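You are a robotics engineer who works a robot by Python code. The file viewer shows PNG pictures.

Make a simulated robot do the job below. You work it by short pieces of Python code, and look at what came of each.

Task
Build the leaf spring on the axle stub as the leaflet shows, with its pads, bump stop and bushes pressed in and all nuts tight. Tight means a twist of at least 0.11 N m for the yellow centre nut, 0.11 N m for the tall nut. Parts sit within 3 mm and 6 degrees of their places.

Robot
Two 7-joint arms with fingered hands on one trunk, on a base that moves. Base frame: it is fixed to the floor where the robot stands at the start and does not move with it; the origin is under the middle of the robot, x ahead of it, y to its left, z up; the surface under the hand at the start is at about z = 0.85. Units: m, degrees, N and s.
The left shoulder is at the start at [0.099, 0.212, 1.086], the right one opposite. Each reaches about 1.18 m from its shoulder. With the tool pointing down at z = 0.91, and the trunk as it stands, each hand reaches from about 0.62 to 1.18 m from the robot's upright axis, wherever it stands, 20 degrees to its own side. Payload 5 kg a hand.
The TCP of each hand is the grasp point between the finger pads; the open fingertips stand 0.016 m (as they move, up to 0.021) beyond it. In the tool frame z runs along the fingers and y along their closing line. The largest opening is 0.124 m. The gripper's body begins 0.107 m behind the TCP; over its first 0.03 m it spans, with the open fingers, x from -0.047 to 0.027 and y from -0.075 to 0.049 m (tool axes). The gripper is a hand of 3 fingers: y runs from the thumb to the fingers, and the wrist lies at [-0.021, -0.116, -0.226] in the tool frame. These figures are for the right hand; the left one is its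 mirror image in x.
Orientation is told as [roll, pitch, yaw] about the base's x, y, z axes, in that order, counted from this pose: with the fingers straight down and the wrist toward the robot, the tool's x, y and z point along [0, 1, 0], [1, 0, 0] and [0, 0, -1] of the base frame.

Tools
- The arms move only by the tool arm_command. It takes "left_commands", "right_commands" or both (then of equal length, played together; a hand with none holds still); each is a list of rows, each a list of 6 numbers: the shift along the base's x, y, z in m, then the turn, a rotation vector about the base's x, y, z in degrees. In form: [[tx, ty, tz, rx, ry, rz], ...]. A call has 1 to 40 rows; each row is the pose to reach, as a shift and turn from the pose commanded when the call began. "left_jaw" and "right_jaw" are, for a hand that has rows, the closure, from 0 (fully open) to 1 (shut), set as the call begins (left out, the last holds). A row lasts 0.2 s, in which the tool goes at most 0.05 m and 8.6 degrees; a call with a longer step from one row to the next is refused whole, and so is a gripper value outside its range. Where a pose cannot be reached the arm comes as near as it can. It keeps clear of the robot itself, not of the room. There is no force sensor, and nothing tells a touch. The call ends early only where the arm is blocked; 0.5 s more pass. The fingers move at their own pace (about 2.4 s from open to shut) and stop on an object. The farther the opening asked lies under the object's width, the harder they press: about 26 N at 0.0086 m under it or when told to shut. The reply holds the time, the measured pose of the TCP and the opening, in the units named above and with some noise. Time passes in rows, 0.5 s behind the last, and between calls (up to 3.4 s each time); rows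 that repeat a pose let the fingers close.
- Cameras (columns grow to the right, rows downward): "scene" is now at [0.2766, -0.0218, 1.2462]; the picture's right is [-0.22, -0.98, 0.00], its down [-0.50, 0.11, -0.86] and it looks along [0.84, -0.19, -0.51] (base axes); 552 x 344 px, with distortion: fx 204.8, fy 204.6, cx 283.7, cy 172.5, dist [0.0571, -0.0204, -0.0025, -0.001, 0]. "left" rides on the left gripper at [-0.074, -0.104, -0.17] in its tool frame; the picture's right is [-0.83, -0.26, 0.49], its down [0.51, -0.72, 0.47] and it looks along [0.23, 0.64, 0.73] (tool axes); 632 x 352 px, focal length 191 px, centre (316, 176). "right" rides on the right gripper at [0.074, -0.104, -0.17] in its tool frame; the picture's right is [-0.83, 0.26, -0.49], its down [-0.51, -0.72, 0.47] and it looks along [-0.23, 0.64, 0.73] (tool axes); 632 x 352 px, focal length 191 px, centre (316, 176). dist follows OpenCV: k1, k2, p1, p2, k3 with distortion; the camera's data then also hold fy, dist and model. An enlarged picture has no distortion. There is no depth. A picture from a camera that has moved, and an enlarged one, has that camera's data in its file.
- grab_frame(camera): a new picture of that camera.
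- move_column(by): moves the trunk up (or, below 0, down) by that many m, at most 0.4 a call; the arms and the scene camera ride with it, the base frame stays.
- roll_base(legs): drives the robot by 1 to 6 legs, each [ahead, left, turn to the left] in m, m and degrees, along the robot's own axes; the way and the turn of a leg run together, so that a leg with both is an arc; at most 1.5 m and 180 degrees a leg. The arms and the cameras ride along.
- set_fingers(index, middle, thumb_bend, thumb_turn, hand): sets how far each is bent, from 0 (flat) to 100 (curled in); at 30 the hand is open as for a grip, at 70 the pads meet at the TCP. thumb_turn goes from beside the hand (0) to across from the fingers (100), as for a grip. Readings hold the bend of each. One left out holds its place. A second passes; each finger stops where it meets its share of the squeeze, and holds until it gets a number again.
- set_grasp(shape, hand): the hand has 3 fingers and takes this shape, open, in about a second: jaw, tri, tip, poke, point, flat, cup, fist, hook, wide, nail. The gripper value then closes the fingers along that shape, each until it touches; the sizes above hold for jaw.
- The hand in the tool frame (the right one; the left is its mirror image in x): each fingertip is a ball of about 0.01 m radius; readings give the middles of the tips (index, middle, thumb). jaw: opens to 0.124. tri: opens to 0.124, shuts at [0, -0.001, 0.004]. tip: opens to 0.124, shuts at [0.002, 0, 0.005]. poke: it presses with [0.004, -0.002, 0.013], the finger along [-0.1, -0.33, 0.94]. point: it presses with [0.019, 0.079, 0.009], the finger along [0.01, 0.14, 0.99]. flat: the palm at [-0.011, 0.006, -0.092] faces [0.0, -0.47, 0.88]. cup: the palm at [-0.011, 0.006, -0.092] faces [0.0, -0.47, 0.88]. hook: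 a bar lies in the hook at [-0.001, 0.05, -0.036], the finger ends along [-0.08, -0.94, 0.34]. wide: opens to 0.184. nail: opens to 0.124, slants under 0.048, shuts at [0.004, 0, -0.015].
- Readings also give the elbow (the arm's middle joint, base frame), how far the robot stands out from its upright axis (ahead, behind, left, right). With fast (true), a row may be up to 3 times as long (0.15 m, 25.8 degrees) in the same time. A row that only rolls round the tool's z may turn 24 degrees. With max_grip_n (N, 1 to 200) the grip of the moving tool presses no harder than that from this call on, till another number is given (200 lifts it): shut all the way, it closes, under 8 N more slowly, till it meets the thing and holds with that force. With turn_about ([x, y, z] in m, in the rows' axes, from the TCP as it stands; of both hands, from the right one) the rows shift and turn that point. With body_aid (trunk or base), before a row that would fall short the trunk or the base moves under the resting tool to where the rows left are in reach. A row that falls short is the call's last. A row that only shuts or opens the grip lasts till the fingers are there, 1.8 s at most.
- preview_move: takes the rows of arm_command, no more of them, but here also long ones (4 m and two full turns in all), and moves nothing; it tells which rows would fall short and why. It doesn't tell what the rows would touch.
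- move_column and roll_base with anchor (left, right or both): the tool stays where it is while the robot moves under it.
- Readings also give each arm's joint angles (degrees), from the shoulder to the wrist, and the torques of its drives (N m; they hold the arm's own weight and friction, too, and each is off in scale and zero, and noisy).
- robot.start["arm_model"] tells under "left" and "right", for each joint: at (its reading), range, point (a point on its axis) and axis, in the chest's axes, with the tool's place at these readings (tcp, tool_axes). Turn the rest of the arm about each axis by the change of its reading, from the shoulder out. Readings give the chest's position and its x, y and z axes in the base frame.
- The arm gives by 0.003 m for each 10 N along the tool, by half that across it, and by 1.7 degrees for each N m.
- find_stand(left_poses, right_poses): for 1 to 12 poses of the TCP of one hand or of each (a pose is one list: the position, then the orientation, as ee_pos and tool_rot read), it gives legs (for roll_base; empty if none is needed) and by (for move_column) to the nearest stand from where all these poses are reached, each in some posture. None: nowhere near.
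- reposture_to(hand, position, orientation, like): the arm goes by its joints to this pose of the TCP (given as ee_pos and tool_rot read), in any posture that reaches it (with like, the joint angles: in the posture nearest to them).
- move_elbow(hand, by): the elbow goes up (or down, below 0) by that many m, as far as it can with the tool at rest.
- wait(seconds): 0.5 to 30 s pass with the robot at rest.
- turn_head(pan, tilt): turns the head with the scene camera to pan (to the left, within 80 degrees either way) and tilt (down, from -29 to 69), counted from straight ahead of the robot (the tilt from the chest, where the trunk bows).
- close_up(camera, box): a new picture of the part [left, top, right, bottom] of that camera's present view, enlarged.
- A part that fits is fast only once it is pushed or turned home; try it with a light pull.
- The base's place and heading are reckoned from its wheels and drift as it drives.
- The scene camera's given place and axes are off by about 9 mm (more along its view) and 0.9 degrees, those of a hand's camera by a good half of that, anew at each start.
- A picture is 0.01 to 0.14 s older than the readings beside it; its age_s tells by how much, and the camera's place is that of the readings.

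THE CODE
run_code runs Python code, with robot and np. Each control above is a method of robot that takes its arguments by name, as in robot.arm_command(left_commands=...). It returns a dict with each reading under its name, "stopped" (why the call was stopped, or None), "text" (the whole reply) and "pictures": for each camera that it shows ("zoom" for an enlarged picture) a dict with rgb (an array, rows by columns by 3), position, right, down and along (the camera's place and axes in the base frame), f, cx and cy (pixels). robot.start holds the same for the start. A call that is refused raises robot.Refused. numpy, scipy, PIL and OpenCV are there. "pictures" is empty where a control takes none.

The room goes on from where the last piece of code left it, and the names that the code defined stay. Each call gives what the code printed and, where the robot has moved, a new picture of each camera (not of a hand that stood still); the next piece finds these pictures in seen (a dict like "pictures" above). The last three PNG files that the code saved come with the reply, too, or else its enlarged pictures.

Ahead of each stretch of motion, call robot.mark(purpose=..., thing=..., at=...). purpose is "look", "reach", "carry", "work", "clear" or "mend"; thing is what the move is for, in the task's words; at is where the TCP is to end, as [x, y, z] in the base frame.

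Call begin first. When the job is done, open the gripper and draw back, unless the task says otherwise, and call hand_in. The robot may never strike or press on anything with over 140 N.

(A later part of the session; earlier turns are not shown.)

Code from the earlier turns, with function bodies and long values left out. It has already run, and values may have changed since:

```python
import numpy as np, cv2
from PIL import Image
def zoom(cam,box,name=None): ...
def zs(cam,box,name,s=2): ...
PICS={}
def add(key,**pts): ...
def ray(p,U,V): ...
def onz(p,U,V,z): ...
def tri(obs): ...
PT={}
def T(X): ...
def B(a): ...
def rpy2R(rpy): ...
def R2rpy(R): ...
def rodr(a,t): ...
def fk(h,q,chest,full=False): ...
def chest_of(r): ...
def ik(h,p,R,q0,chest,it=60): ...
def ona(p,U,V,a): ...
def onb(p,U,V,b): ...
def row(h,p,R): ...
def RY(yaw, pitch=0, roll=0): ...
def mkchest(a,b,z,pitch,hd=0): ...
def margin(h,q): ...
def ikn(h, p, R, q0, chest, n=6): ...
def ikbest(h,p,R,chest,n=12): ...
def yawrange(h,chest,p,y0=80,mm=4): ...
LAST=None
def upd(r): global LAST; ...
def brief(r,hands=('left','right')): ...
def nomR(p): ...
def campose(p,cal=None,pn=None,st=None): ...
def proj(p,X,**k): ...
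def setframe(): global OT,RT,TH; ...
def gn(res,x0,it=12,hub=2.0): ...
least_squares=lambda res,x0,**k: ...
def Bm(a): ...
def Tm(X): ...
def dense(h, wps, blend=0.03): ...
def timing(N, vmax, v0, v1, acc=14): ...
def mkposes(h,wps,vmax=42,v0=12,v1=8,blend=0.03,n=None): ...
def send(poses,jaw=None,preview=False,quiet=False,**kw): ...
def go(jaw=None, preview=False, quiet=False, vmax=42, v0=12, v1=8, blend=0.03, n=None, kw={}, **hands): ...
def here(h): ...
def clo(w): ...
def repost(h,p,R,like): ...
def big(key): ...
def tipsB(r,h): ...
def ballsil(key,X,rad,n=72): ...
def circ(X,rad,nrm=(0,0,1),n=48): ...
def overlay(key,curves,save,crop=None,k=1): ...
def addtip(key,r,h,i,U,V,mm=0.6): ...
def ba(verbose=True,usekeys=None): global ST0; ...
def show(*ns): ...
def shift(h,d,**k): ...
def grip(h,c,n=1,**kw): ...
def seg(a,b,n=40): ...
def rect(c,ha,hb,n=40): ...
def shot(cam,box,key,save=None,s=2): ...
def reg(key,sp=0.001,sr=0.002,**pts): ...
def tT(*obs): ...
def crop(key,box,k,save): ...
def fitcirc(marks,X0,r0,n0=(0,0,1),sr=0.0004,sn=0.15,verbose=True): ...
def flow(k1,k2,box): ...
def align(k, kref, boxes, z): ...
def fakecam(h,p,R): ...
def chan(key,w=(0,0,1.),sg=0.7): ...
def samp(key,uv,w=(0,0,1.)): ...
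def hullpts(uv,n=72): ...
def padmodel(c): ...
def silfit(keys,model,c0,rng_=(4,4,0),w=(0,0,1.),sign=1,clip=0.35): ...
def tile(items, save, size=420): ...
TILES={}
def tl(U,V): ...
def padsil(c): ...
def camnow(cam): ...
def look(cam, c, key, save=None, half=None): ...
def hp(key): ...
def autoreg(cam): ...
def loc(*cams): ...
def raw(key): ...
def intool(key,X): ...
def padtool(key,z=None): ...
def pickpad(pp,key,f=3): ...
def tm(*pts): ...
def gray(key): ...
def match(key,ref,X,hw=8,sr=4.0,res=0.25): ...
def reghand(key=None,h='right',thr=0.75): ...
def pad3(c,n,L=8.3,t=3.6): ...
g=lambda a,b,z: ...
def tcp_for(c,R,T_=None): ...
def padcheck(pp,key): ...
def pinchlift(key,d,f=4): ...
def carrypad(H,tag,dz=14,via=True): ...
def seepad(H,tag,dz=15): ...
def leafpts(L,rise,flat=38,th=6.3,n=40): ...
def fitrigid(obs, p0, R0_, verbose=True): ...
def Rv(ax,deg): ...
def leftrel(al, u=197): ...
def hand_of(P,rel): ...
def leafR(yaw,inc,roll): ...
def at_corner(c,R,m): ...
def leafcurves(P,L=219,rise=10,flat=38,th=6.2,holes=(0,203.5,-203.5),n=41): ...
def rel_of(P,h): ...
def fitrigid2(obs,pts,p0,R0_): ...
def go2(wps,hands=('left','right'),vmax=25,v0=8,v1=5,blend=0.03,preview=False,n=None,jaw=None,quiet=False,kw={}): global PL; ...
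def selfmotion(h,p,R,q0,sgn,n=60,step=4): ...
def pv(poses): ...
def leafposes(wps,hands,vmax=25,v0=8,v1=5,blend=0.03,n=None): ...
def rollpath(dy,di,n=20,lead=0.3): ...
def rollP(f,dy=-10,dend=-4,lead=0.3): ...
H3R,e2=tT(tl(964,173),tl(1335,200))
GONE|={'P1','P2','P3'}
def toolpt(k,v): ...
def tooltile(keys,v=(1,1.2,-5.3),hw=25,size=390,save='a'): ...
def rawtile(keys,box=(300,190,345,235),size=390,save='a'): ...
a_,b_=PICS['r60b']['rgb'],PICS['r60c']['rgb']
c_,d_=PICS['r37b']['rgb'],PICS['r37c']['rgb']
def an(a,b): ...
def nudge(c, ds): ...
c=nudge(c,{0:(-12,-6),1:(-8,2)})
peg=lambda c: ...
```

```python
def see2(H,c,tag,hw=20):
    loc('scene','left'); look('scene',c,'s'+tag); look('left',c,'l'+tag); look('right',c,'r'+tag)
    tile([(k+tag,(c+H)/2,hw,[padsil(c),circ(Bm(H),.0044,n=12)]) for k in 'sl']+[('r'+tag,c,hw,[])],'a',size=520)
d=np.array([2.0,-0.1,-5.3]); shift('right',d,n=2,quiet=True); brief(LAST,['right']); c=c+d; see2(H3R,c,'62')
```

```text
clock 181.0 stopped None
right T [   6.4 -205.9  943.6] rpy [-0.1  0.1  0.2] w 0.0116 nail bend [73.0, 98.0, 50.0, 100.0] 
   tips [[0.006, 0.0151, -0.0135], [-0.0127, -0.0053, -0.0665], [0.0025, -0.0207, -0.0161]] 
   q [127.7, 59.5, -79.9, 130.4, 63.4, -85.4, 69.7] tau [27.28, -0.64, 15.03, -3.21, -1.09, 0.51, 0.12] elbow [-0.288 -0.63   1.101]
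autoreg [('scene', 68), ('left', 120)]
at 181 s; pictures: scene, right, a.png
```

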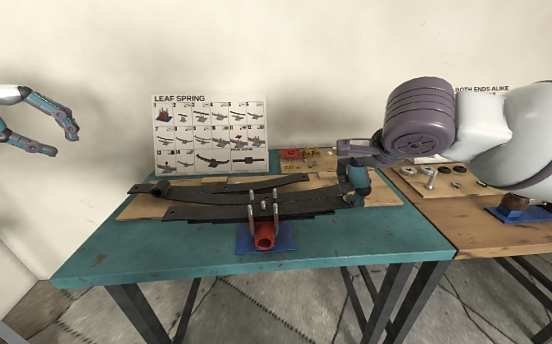

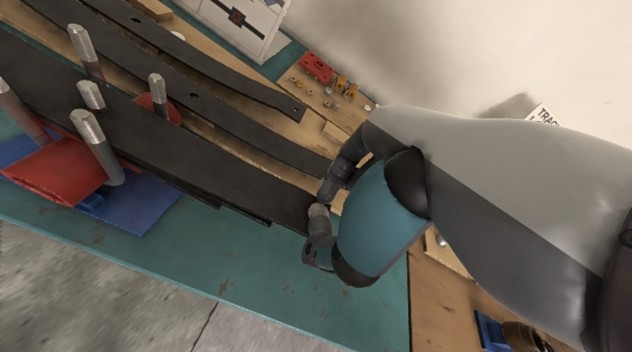

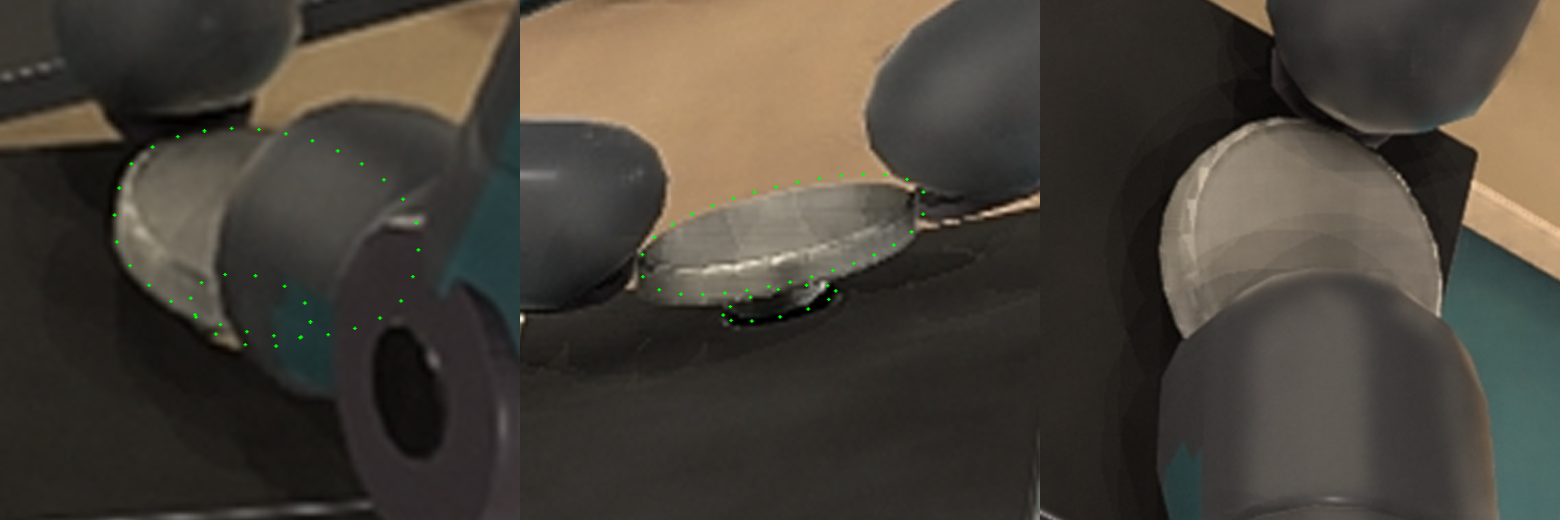

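```python
robot.mark(purpose='work',thing='pad, press it into the third leaf',at=list(Bm(here('right')[0]+[0,0,-9])))
d=np.array([-0.2,0,-5.3]); shift('right',d,n=3,quiet=True); brief(LAST,['right']); c=c+d; see2(H3R,c,'63')
```

```text
clock 181.8 stopped None
right T [   5.4 -205.7  939. ] rpy [0.  0.  0.2] w 0.0117 nail bend [73.0, 98.0, 50.0, 100.0] 
   tips [[0.006, 0.0151, -0.0135], [-0.0127, -0.0053, -0.0665], [0.0025, -0.0207, -0.0161]] 
   q [127.1, 59.6, -80.0, 130.5, 62.8, -85.1, 69.8] tau [26.23, -1.24, 14.09, -2.82, -0.71, 0.27, 0.13] elbow [-0.285 -0.628  1.1  ]
autoreg [('scene', 73), ('left', 102)]
at 182 s; pictures: scene, right, a.png
```

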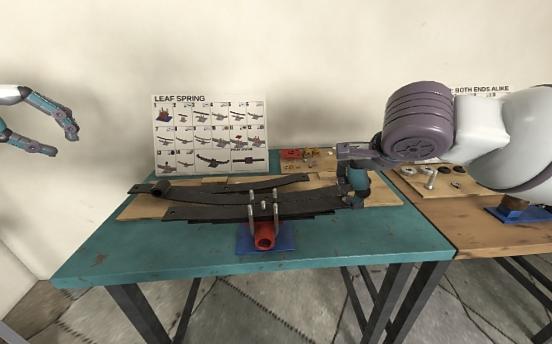

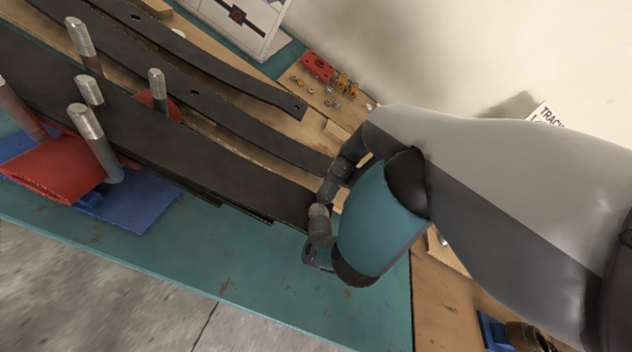

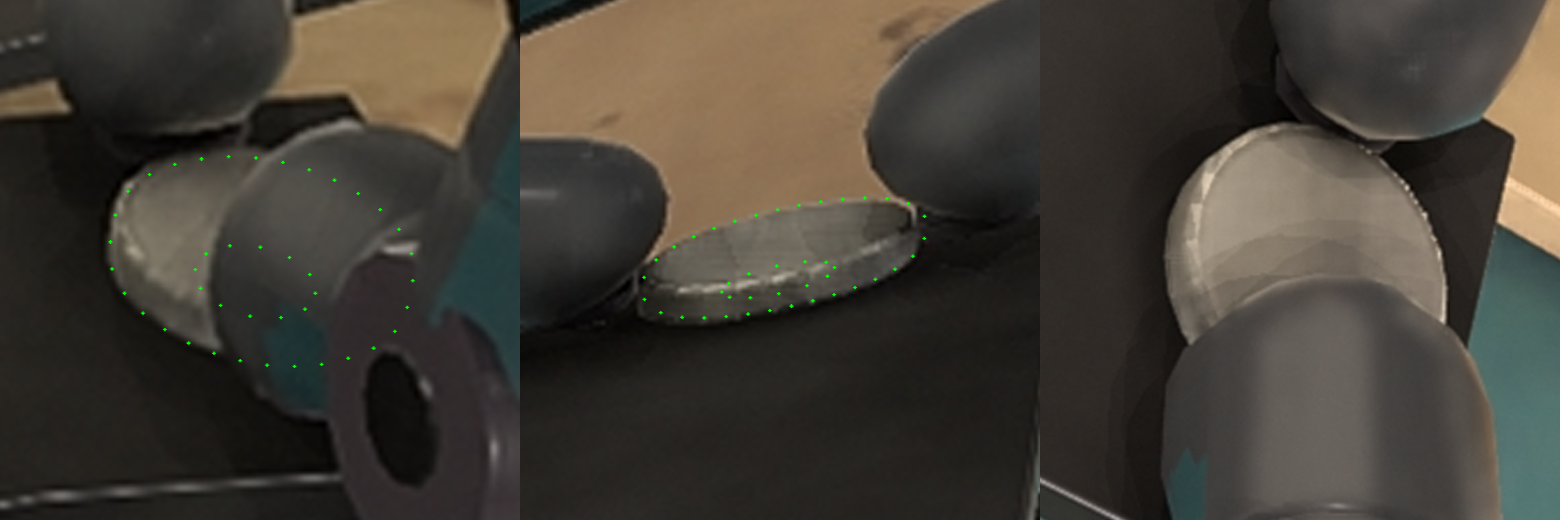

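```python
def endview(H,tag):
    loc('left'); look('left',H,'l'+tag)
endview(H3R,'64a')
shift('right',[0,0,-4.0],n=3,quiet=True); brief(LAST,['right']); endview(H3R,'64b')
shift('right',[-3.2,0,5.8],n=4,quiet=True); brief(LAST,['right']); endview(H3R,'64c')
def endrect(H,sg): return np.array([Bm(H+[x,sg*15.5,0]) for x in np.linspace(-22,22,12)]+[Bm(H+[x,sg*y,0]) for x in (-22,22) for y in np.linspace(-15,15,6)])
tile([('l64'+k,H3R,32,[endrect(H3R,-1),padsil(H3R+[0,0,4])]) for k in 'abc'],'a',size=520)
```

```text
autoreg [('left', 104)]
clock 182.5 stopped None
right T [   6.3 -204.2  937. ] rpy [0.  0.  0.2] w 0.012 nail bend [74.0, 98.0, 50.0, 100.0] 
   tips [[0.006, 0.0151, -0.0135], [-0.0127, -0.0053, -0.0665], [0.0024, -0.021, -0.0157]] 
   q [126.9, 59.4, -80.1, 130.5, 62.5, -85.0, 69.9] tau [25.77, -1.87, 12.68, -1.56, -0.52, 0.65, 0.08] elbow [-0.286 -0.627  1.099]
autoreg [('left', 101)]
clock 183.8 stopped None
right T [   4.7 -205.5  939.5] rpy [0.  0.1 0.2] w 0.0118 nail bend [73.0, 98.0, 50.0, 100.0] 
   tips [[0.0051, 0.0147, -0.0142], [-0.0134, -0.0041, -0.0665], [0.0029, -0.0214, -0.0162]] 
   q [127.1, 59.6, -79.8, 130.8, 62.8, -85.3, 69.9] tau [28.36, -0.37, 15.65, -2.1, -1.21, 0.56, 0.0] elbow [-0.285 -0.627  1.099]
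autoreg [('left', 119)]
at 184 s; pictures: scene, a.png
```

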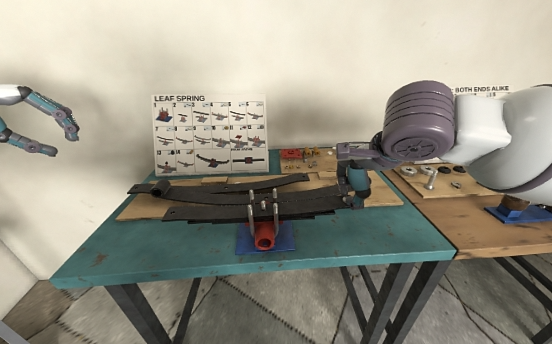

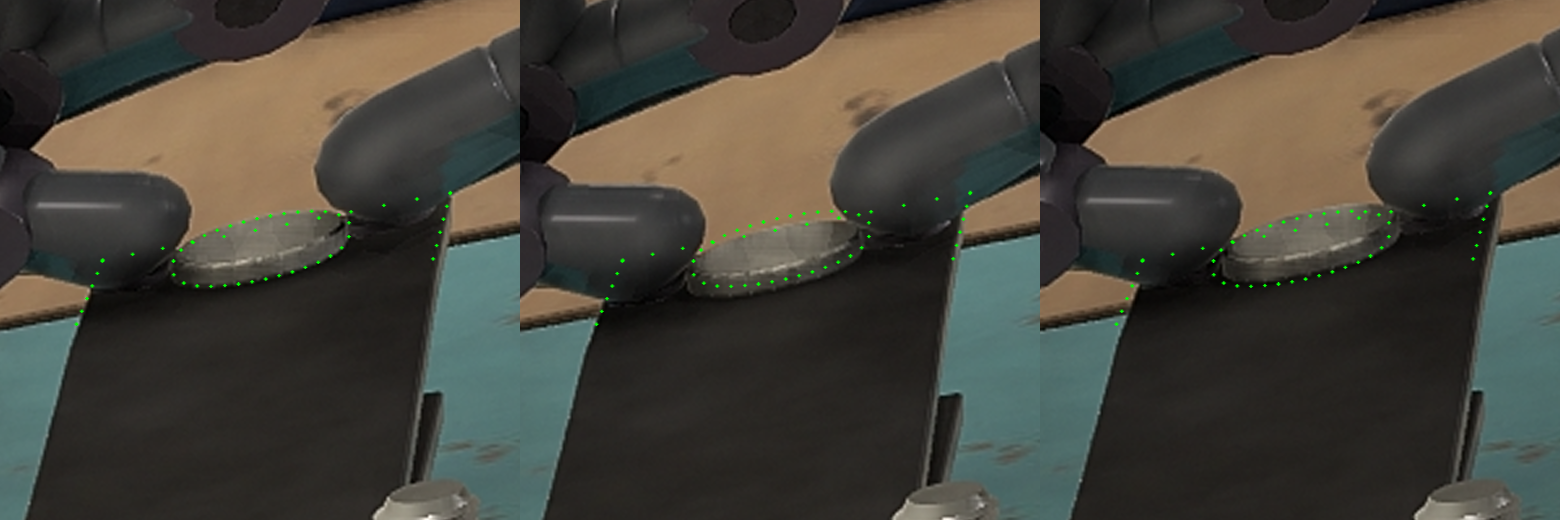

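```python
shift('right',[-1.5,0,3.2],n=2,quiet=True); brief(LAST,['right']); endview(H3R,'64d')
loc('scene'); look('scene',H3R,'s64d'); look('right',H3R,'r64d')
tile([('l64'+k,H3R,32,[endrect(H3R,-1),padsil(H3R+[0,0,4])]) for k in 'cd']+[('s64d',H3R,32,[endrect(H3R,-1),padsil(H3R+[0,0,4])])],'a',size=520)
```

```text
clock 184.7 stopped None
right T [   1.6 -205.3  944. ] rpy [0.  0.  0.2] w 0.0096 nail bend [75.0, 98.0, 50.0, 100.0] 
   tips [[0.0058, 0.0119, -0.0145], [-0.0132, -0.0038, -0.0671], [0.0037, -0.0166, -0.0184]] 
   q [127.4, 59.6, -79.5, 130.8, 63.3, -85.6, 69.8] tau [27.29, -2.02, 14.88, -2.45, -0.97, 0.19, 0.0] elbow [-0.29  -0.626  1.101]
autoreg [('left', 114)]
autoreg [('scene', 68)]
at 185 s; pictures: scene, right, a.png
```

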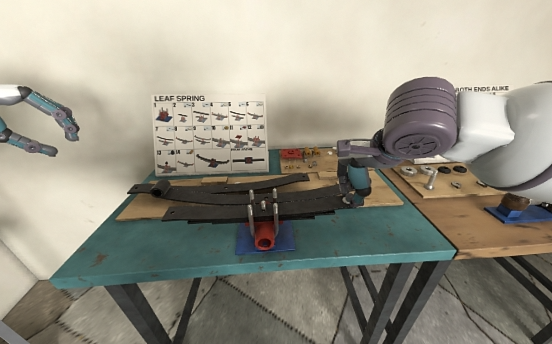

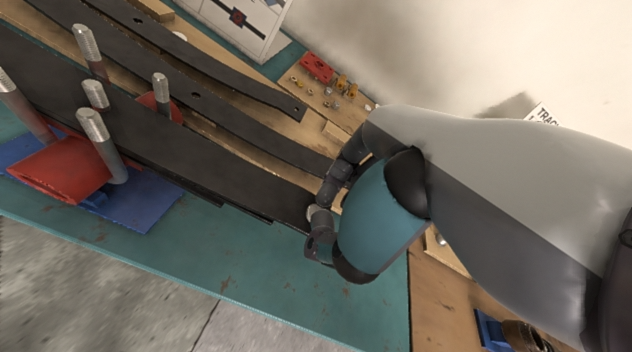

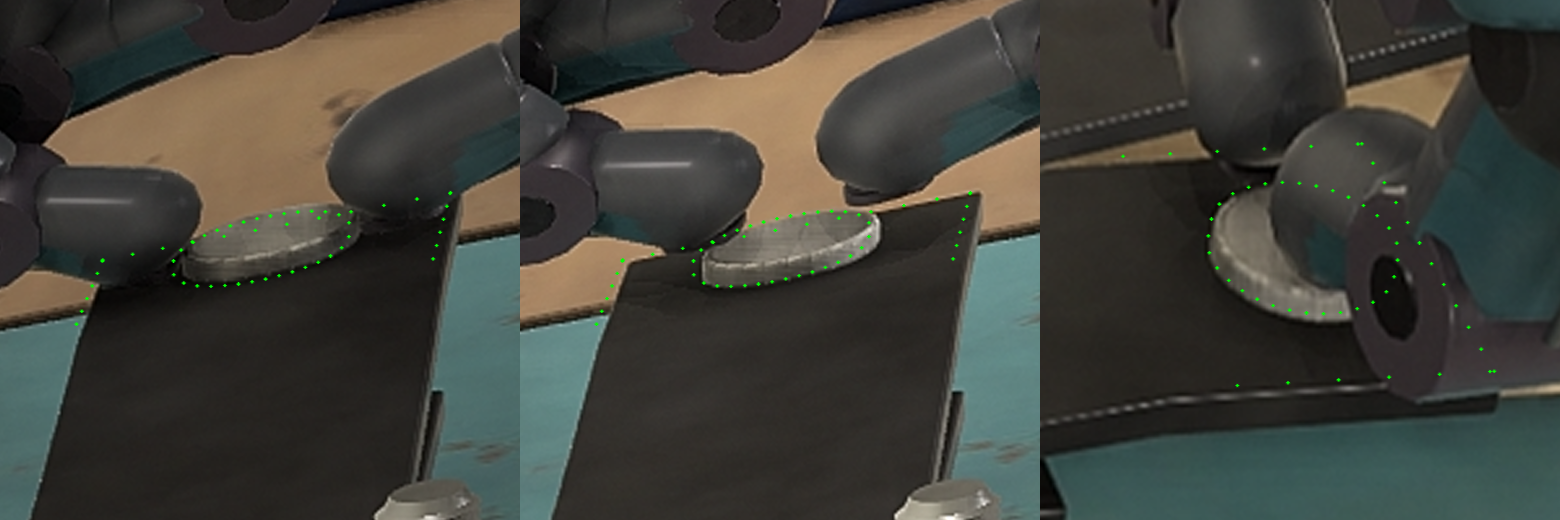

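```python
GONE|={'P4'}
P5=Tm(PT['P5']); tg=tcp_for(P5,RY(0)); p,R=here('right'); R=RY(0)
robot.mark(purpose='reach',thing='pad',at=list(Bm(tg)))
r=go(right=[(p+[0,0,35],R),([110,-225,995],R),(tg+[-60,10,80],R),(tg+[0,0,20],R)],vmax=42,v0=10,v1=5,blend=0.025,jaw={'right':clo(27)})
loc('scene','left'); c,e=padcheck(P5,'r65')
look('scene',P5,'s65'); look('left',P5,'l65')
tile([(k,P5,30,[padsil(c)]) for k in ('s65','l65','r65')],'a')
```

```text
clock 188.6 stopped None
right T [ 429.2 -284.4  881.2] rpy [0.  0.1 0.2] w 0.0271 nail bend [71.0, 93.0, 50.0, 100.0] 
   tips [[0.0049, 0.0243, -0.0143], [-0.013, -0.0034, -0.0564], [0.003, -0.0242, -0.0152]] 
   q [124.2, 26.9, -80.7, 47.5, 69.7, -60.3, 22.3] tau [49.42, 0.12, 11.8, 1.19, -0.26, 1.21, 0.12] elbow [-0.114 -0.422  1.074]
autoreg [('scene', 53), ('left', 125)]
hand reg 7 pts, res 2.8 true TCP [ 428.3 -283.3  880. ] read [ 429.2 -284.4  881.2] cmd [ 429.6 -286.7  880.2]
pad [ 431.45 -285.62  865.46] 0.55 hand should move [  1.9  -3.3 -19.9]
at 189 s; pictures: scene, right, a.png
```

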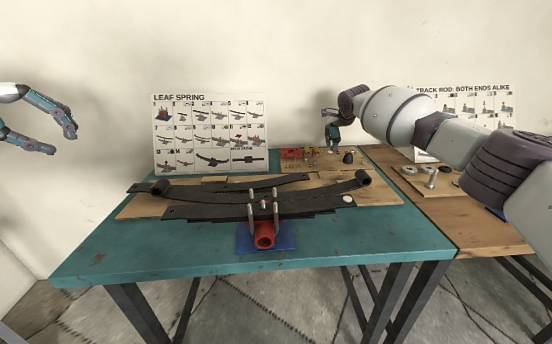

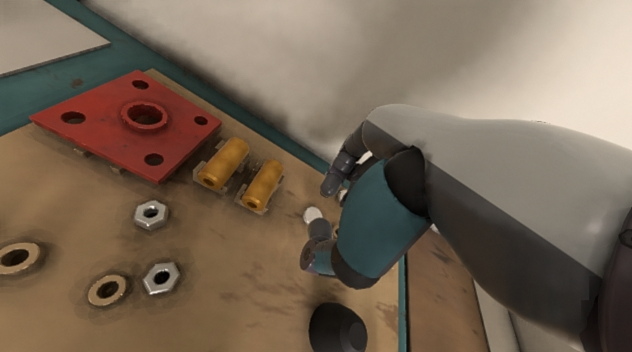

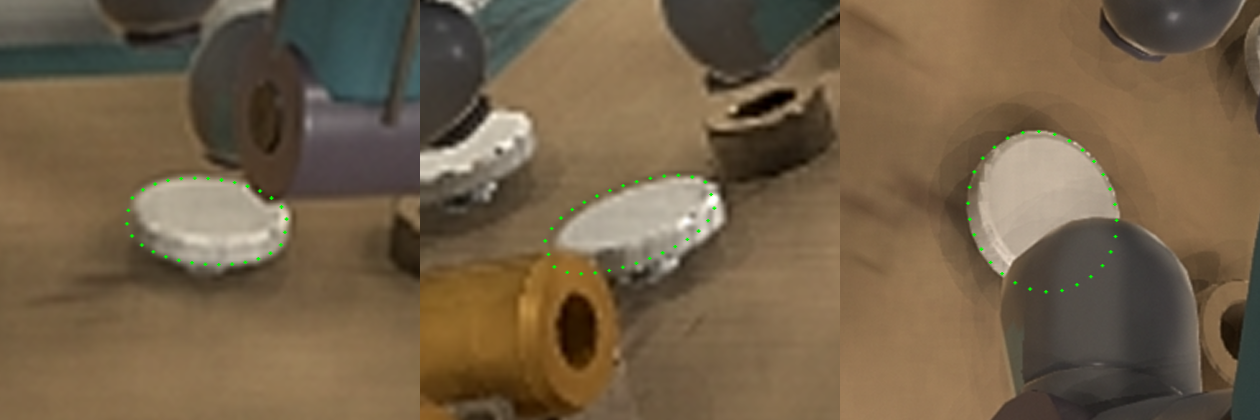

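```python
seenp=set(); V={'right':[],'left':[]}
for k,p in PICS.items():
    if 'tcp' in p and p['pose'] not in seenp and '@' in p['pose']:
        seenp.add(p['pose']); t,R=p['tcp']; V[p['pose'].split('@')[0]].append(R.T@(np.array(p['position'])-t)*1000)
for h in V: print(h,len(V[h]),np.mean(V[h],0).round(2),np.std(V[h],0).round(2))
```

```text
right 49 [  73.04 -103.54 -170.69] [0.94 0.93 0.74]
left 57 [ -73.73 -103.53 -169.95] [0.62 0.82 0.68]
at 189 s; pictures: none, as the robot has not moved
```

```python
MOUNT={h:np.mean(V[h],0)/1000 for h in V}
for k,p in PICS.items():
    if 'tcp' in p and p['cam'] in MOUNT and 'tcp0' not in p:
        p['tcp0']=p['tcp']; t,R=p['tcp']; p['tcp']=(np.array(p['position'])-R@MOUNT[p['cam']],R)
_shot2=shot
def shot(cam,box,key,save=None,s=2):
    p=_shot2(cam,box,key,save,s)
    if 'tcp' in p:
        p['tcp0']=p['tcp']; t,R=p['tcp']; p['tcp']=(np.array(p['position'])-R@MOUNT[cam],R)
    return p
tooltile(['r36','r37b','r59','r60c'])
c,e=padcheck(P5,'r65')
```

```text
hand reg 7 pts, res 2.7 true TCP [ 428.1 -284.6  879.4] read [ 428.8 -285.8  880.7] cmd [ 429.6 -286.7  880.2]
pad [ 431.6  -285.47  865.46] 0.55 hand should move [  2.3  -1.8 -19.3]
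at 189 s; pictures: a.png
```

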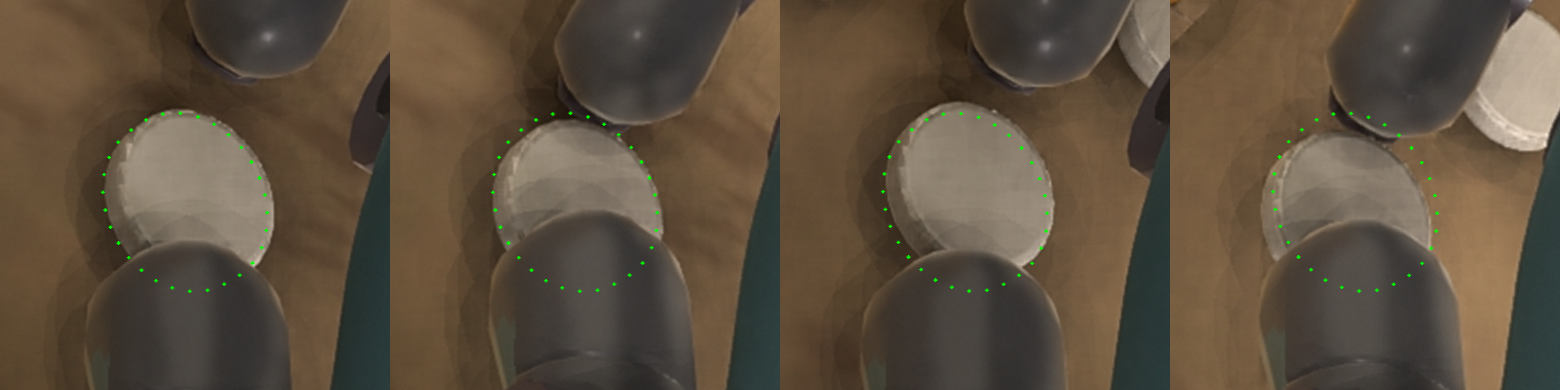

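```python
shift('right',e,vmax=8,v0=6,v1=3,quiet=True)
c,e=padcheck(P5,'r66'); tooltile(['r36','r66'],save='b'); loc('scene','left'); look('scene',P5,'s66'); look('left',P5,'l66')
tile([(k,P5,25,[padsil(c)]) for k in ('s66','l66','r66')],'a')
```

```text
hand reg 8 pts, res 3.3 true TCP [ 430.9 -288.3  861.1] read [ 431.1 -287.6  863.4] cmd [ 432.  -288.6  860.9]
pad [ 431.45 -285.92  865.46] 0.6 hand should move [-0.6  1.4 -0.9]
autoreg [('scene', 52), ('left', 125)]
at 190 s; pictures: scene, right, b.png, a.png
```

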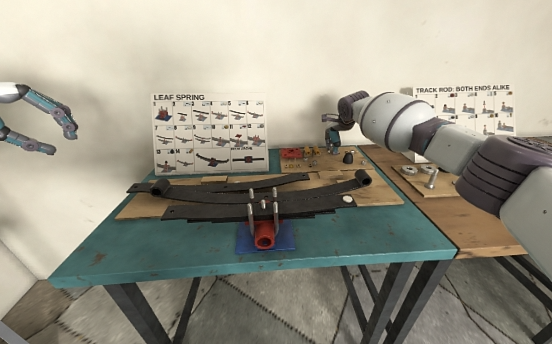

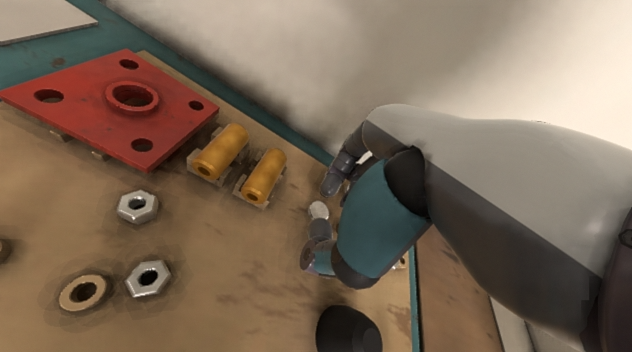

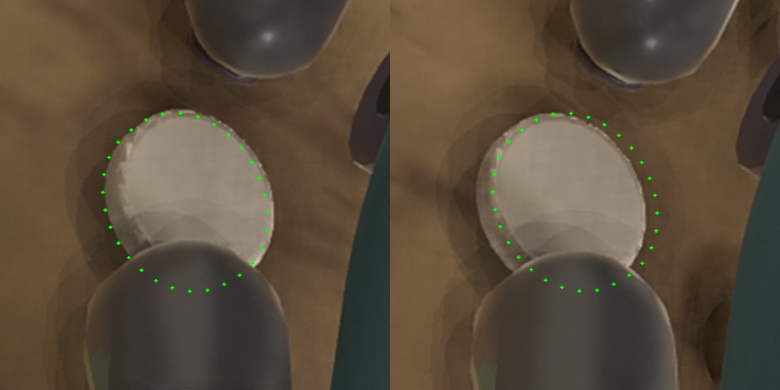

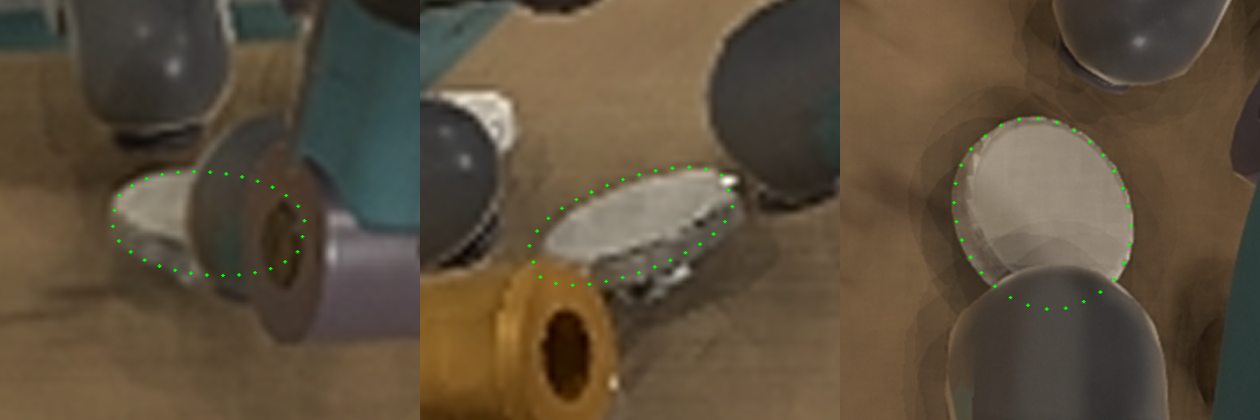

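```python
H3L=np.array([-2.2,204.3,938.9]); DEST=H3L+[0,0,5]
pinchlift('r67',[-0.4,1.8,-1.1]); tooltile(['r37c','r60c','r67b','r67c'],v=(0.5,0,-4.6),hw=20,save='b')
```

```text
r67b pad in tool [ 1.15 -0.05 -4.6 ] 0.42 width 0.0122
r67c pad in tool [ 1.85 -0.35 -4.6 ] 0.43 width 0.0121
autoreg [('left', 130)]
clock 192.8 stopped None
right T [ 432.5 -289.3  871.6] rpy [0.  0.1 0.2] w 0.0121 nail bend [73.0, 98.0, 50.0, 100.0] 
   tips [[0.0066, 0.0147, -0.014], [-0.0128, -0.0038, -0.0659], [0.0026, -0.0201, -0.0158]] 
   q [123.4, 26.4, -79.9, 46.3, 69.2, -59.7, 21.6] tau [50.49, -0.48, 12.55, 0.69, -0.18, 1.2, 0.0] elbow [-0.109 -0.418  1.064]
at 193 s; pictures: scene, right, a.png, b.png
```

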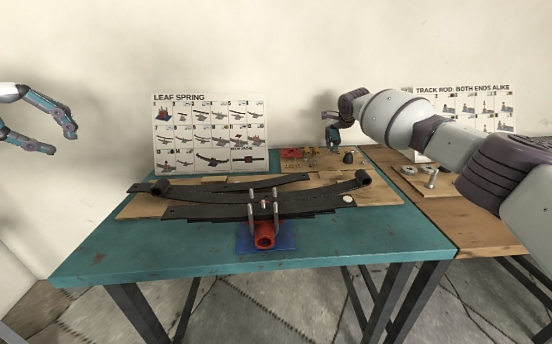

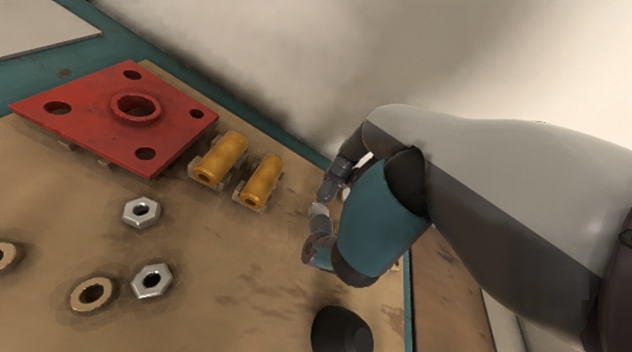

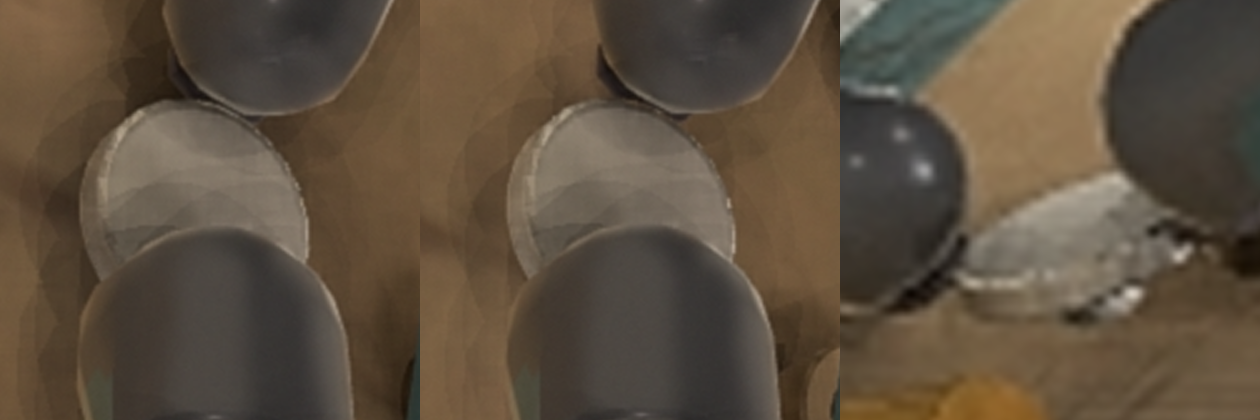

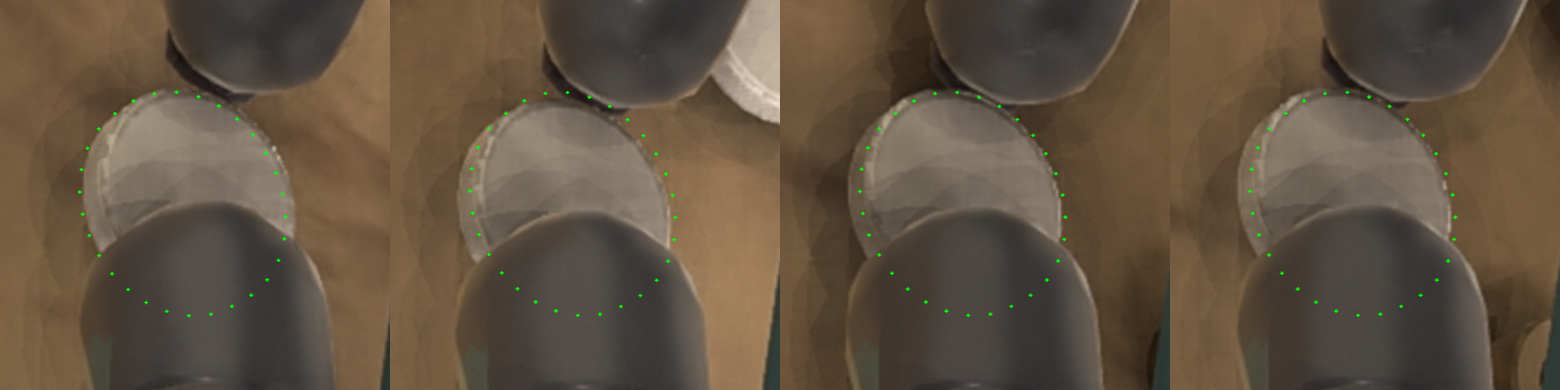

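```python
loc('scene','left'); look('scene',H3L,'s68'); look('left',H3L,'l68')
tile([(k,H3L,16,[circ(Bm(H3L),.0044,n=12)]) for k in ('s68','l68')],'b',size=480)
TL68=dict(TILES)
c=carrypad(H3L,'69')
```

```text
autoreg [('scene', 51), ('left', 130)]
clock 198.0 stopped None
right T [ -2.8 202.  948.3] rpy [-0.1  0.   0.2] w 0.012 nail bend [73.0, 98.0, 50.0, 100.0] 
   tips [[0.0066, 0.0147, -0.014], [-0.0128, -0.0038, -0.0659], [0.0026, -0.0201, -0.0158]] 
   q [131.3, 7.1, -84.4, 107.1, 59.9, -99.4, 95.1] tau [36.36, 0.31, 16.54, -2.47, -1.13, -0.19, 0.14] elbow [-0.08  -0.261  1.134]
autoreg [('scene', 36), ('left', 102)]
r69 pad in tool [ 2.46 -1.2  -4.6 ] 0.47 width 0.012
pad [ -3.8 202.7 953. ] 0.44 minus hole [-1.6 -1.6 14.1]
at 198 s; pictures: scene, right, b.png, a.png
```

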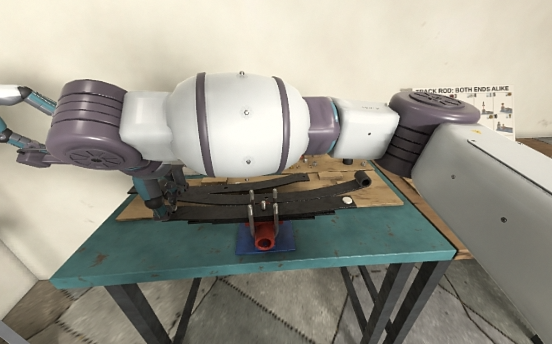

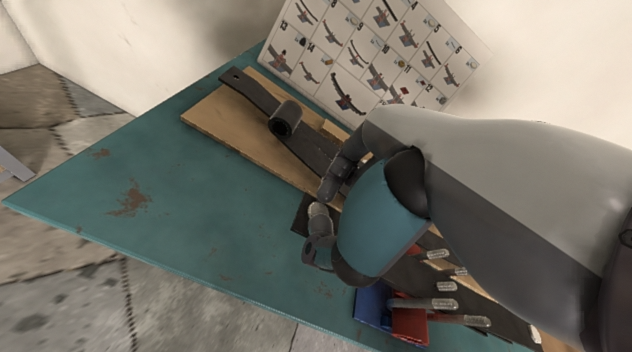

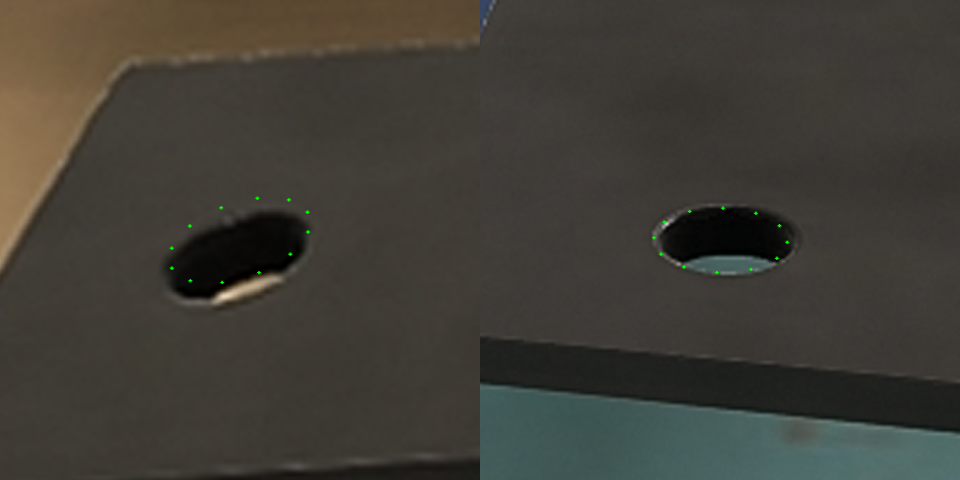

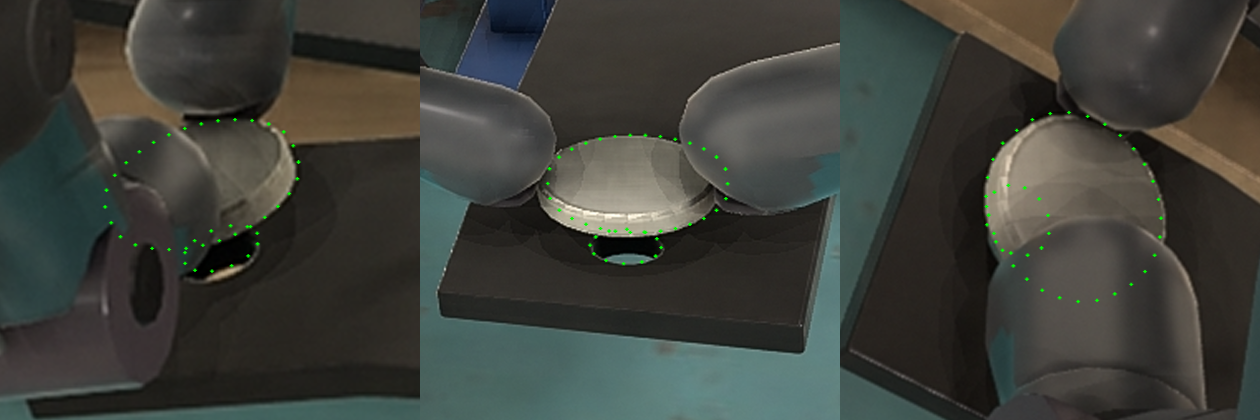

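```python
c=nudge(c,{0:(-3,1),1:(-10,3)}); H3L=nudge(H3L,{0:(0,10),1:(2,1)}); print(c,H3L,(c-H3L).round(2))
tile([(k+'69',(c+H3L)/2,20,[padsil(c),circ(Bm(H3L),.0046,n=12)]) for k in 'sl'],'a',size=600)
```

```text
nudge [ 0.94  0.79 -0.55] res [ 0.7 -2.2  1.5  2.2]
nudge [-0.45 -0.06 -0.82] res [ 1.  -2.9  2.   2.9]
[ -2.8561 203.4861 952.4508] [ -2.6487 204.2357 938.085 ] [-0.21 -0.75 14.37]
at 198 s; pictures: a.png
```

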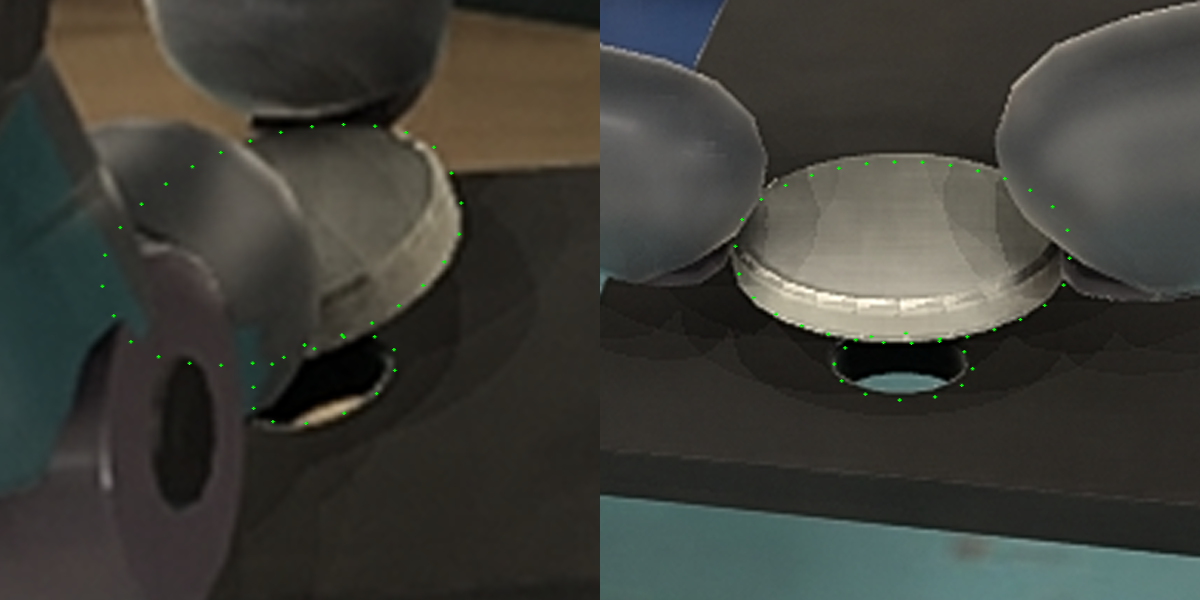

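```python
p,R=here('right'); robot.mark(purpose='work',thing='pad, press it into the third leaf',at=list(Bm(p+[0,0,-14])))
d=np.array([0.1,0.8,-10.4]); go(right=[(p+[0.1,0.8,-3],R),(p+d,R)],vmax=3.5,v0=3,v1=2,blend=0.001); c=c+d; see2(H3L,c,'70')
```

```text
clock 199.1 stopped None
right T [ -2.3 203.6 940.9] rpy [0.  0.  0.2] w 0.0122 nail bend [73.0, 98.0, 50.0, 100.0] 
   tips [[0.0066, 0.0147, -0.014], [-0.0128, -0.0038, -0.0659], [0.0026, -0.0201, -0.0158]] 
   q [130.7, 6.9, -84.8, 106.9, 59.2, -99.1, 95.3] tau [34.09, -1.3, 14.93, -1.11, -0.73, 0.43, 0.15] elbow [-0.079 -0.258  1.128]
autoreg [('scene', 26), ('left', 96)]
at 199 s; pictures: scene, right, a.png
```

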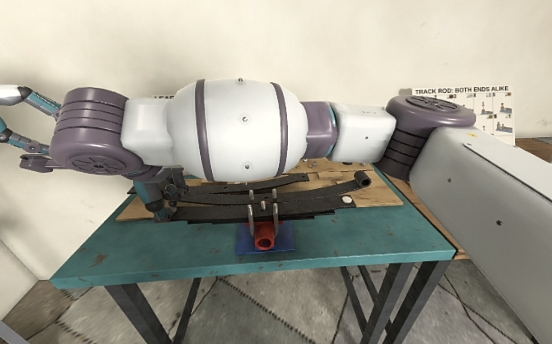

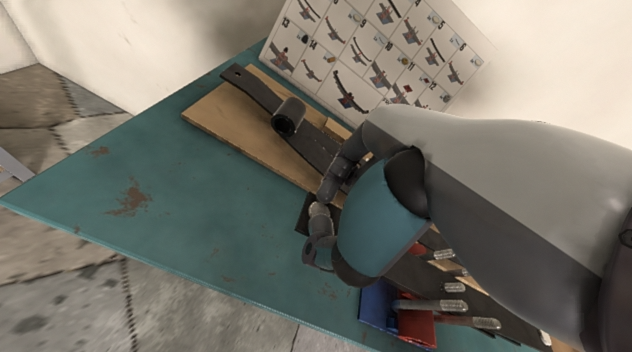

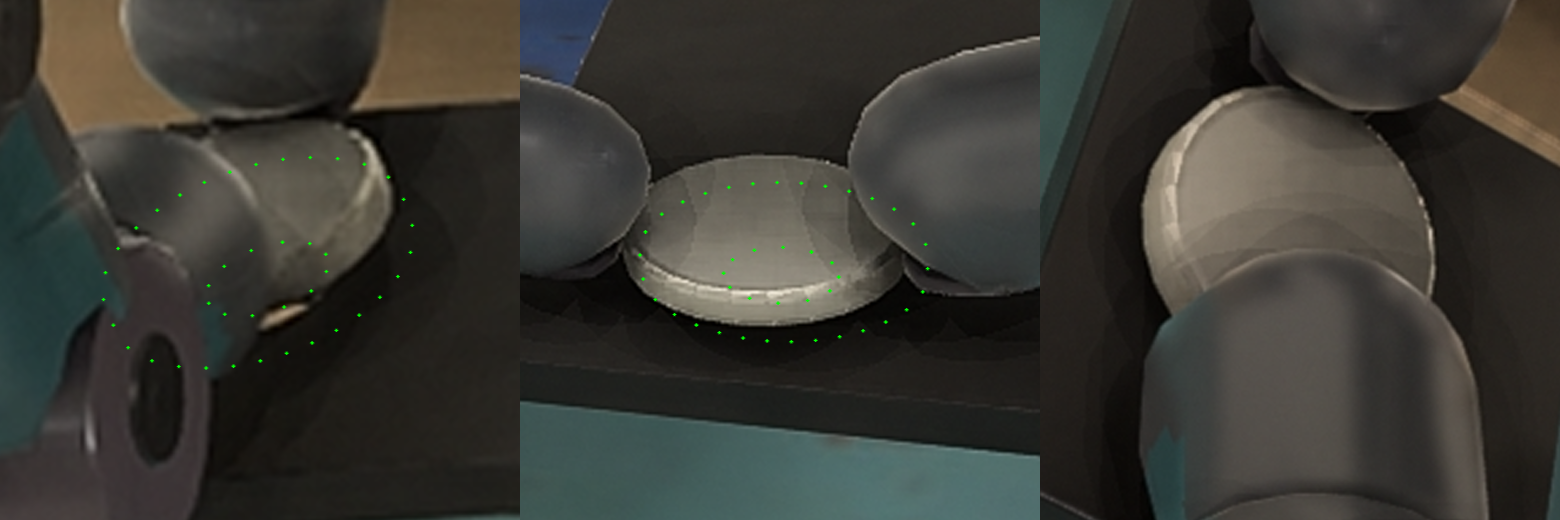

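```python
c2=nudge(c,{0:(-22,-38),1:(-19,-22)}); print(c2,(c2-H3L).round(2))
tile([(k+'70',(c+H3L)/2,26,[padsil(c2),endrect(H3L,1)]) for k in 'sl']+[('l69',(c+H3L)/2,26,[endrect(H3L,1)])],'a',size=520)
```

```text
nudge [1.02 1.11 3.32] res [ 0.7 -1.9  1.4  2.1]
[ -1.7343 205.3976 945.3675] [0.91 1.16 7.28]
at 199 s; pictures: a.png
```

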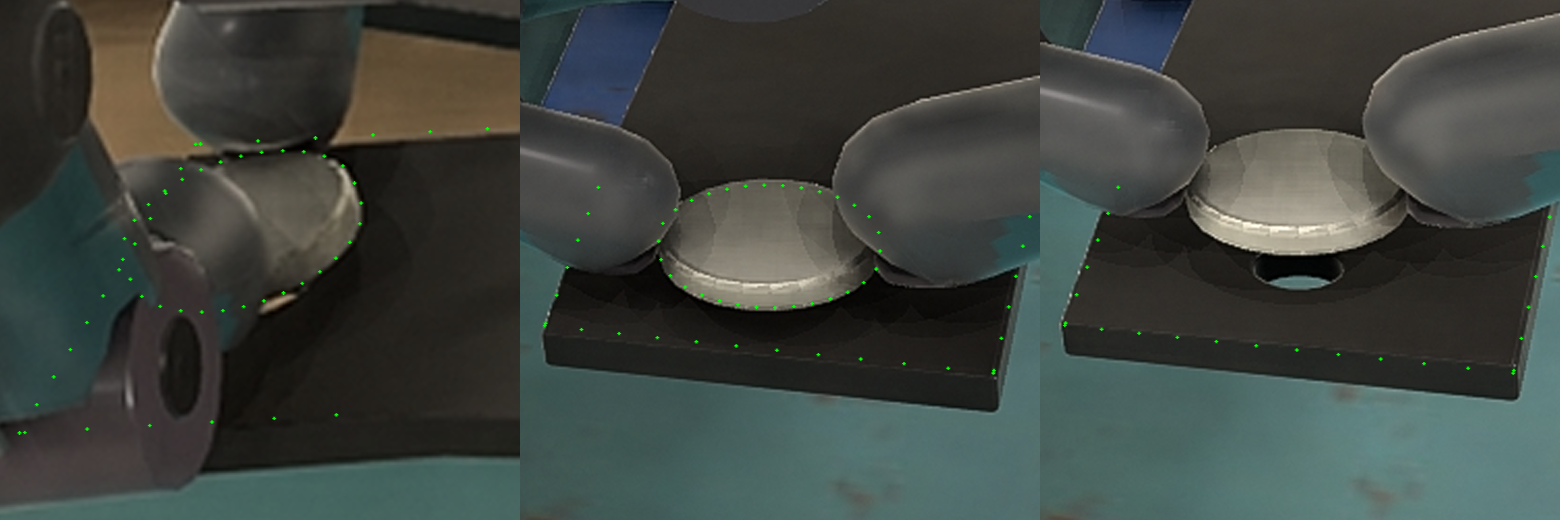

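```python
p,R=here('right')
send({'right':[(Bm(p+[0,0,5]),R),(Bm(p+[-0.9,-0.9,5.4]),R)]}); c=H3L+[0,0,9.4]; see2(H3L,c,'71')
```

```text
clock 200.0 stopped None
right T [ -3.1 203.2 944.7] rpy [0.  0.  0.2] w 0.0121 nail bend [73.0, 98.0, 50.0, 100.0] 
   tips [[0.0066, 0.0147, -0.014], [-0.0128, -0.0038, -0.0659], [0.0026, -0.0201, -0.0158]] 
   q [130.9, 7.0, -84.5, 107.0, 59.5, -99.4, 95.0] tau [36.66, 0.65, 16.13, -2.42, -1.12, -0.21, 0.12] elbow [-0.08  -0.26   1.133]
autoreg [('scene', 31), ('left', 96)]
at 200 s; pictures: scene, right, a.png
```

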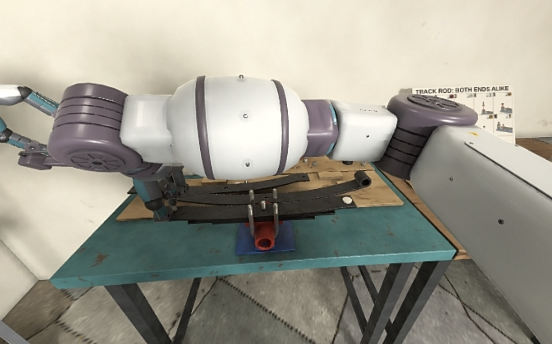

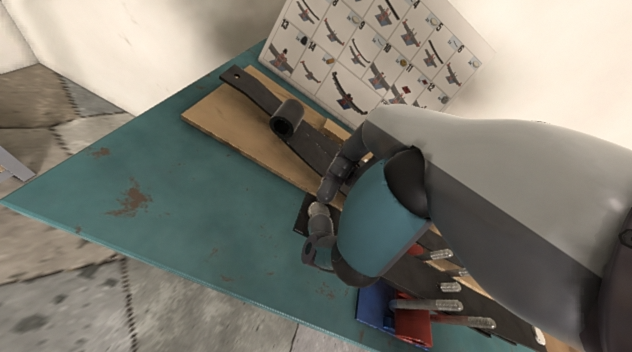

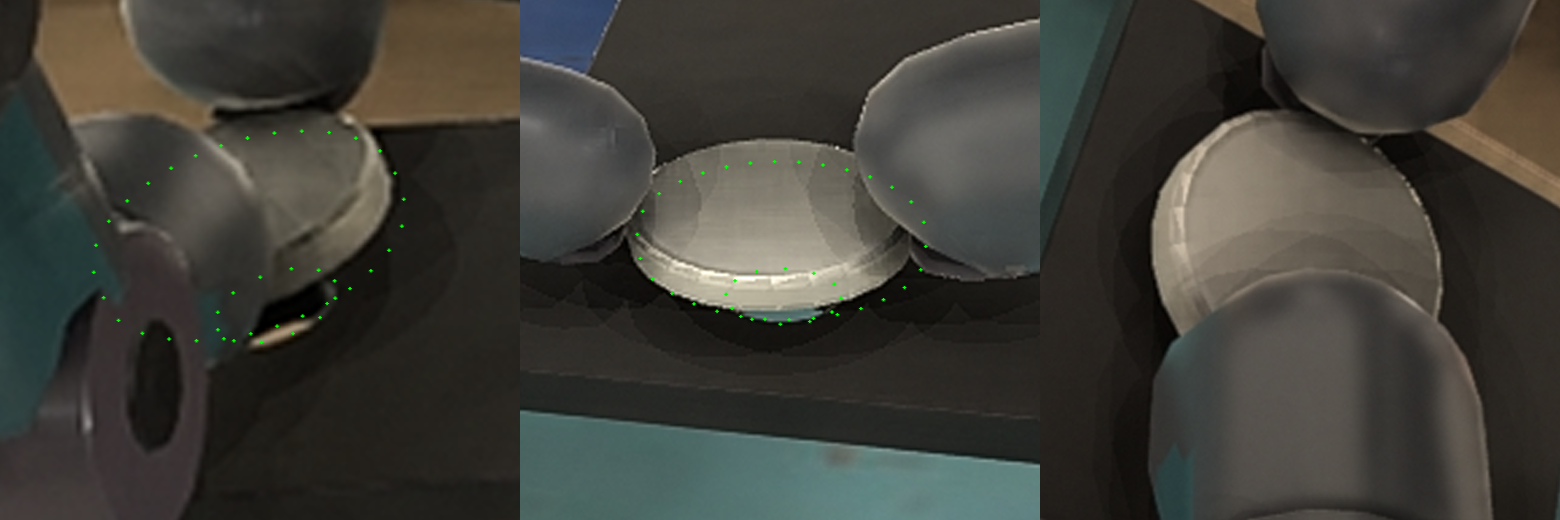

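```python
c2=nudge(c,{0:(-14,-26),1:(-11,-15)}); print((c2-H3L).round(2))
shift('right',[-1.1,-0.6,-2.2],n=1,quiet=True); c=H3L+[0,0,9.4]; see2(H3L,c,'72')
```

```text
nudge [0.6  0.66 2.26] res [ 0.3 -0.6  0.5  0.7]
[ 0.6   0.66 11.66]
autoreg [('scene', 31), ('left', 99)]
at 201 s; pictures: scene, a.png
```

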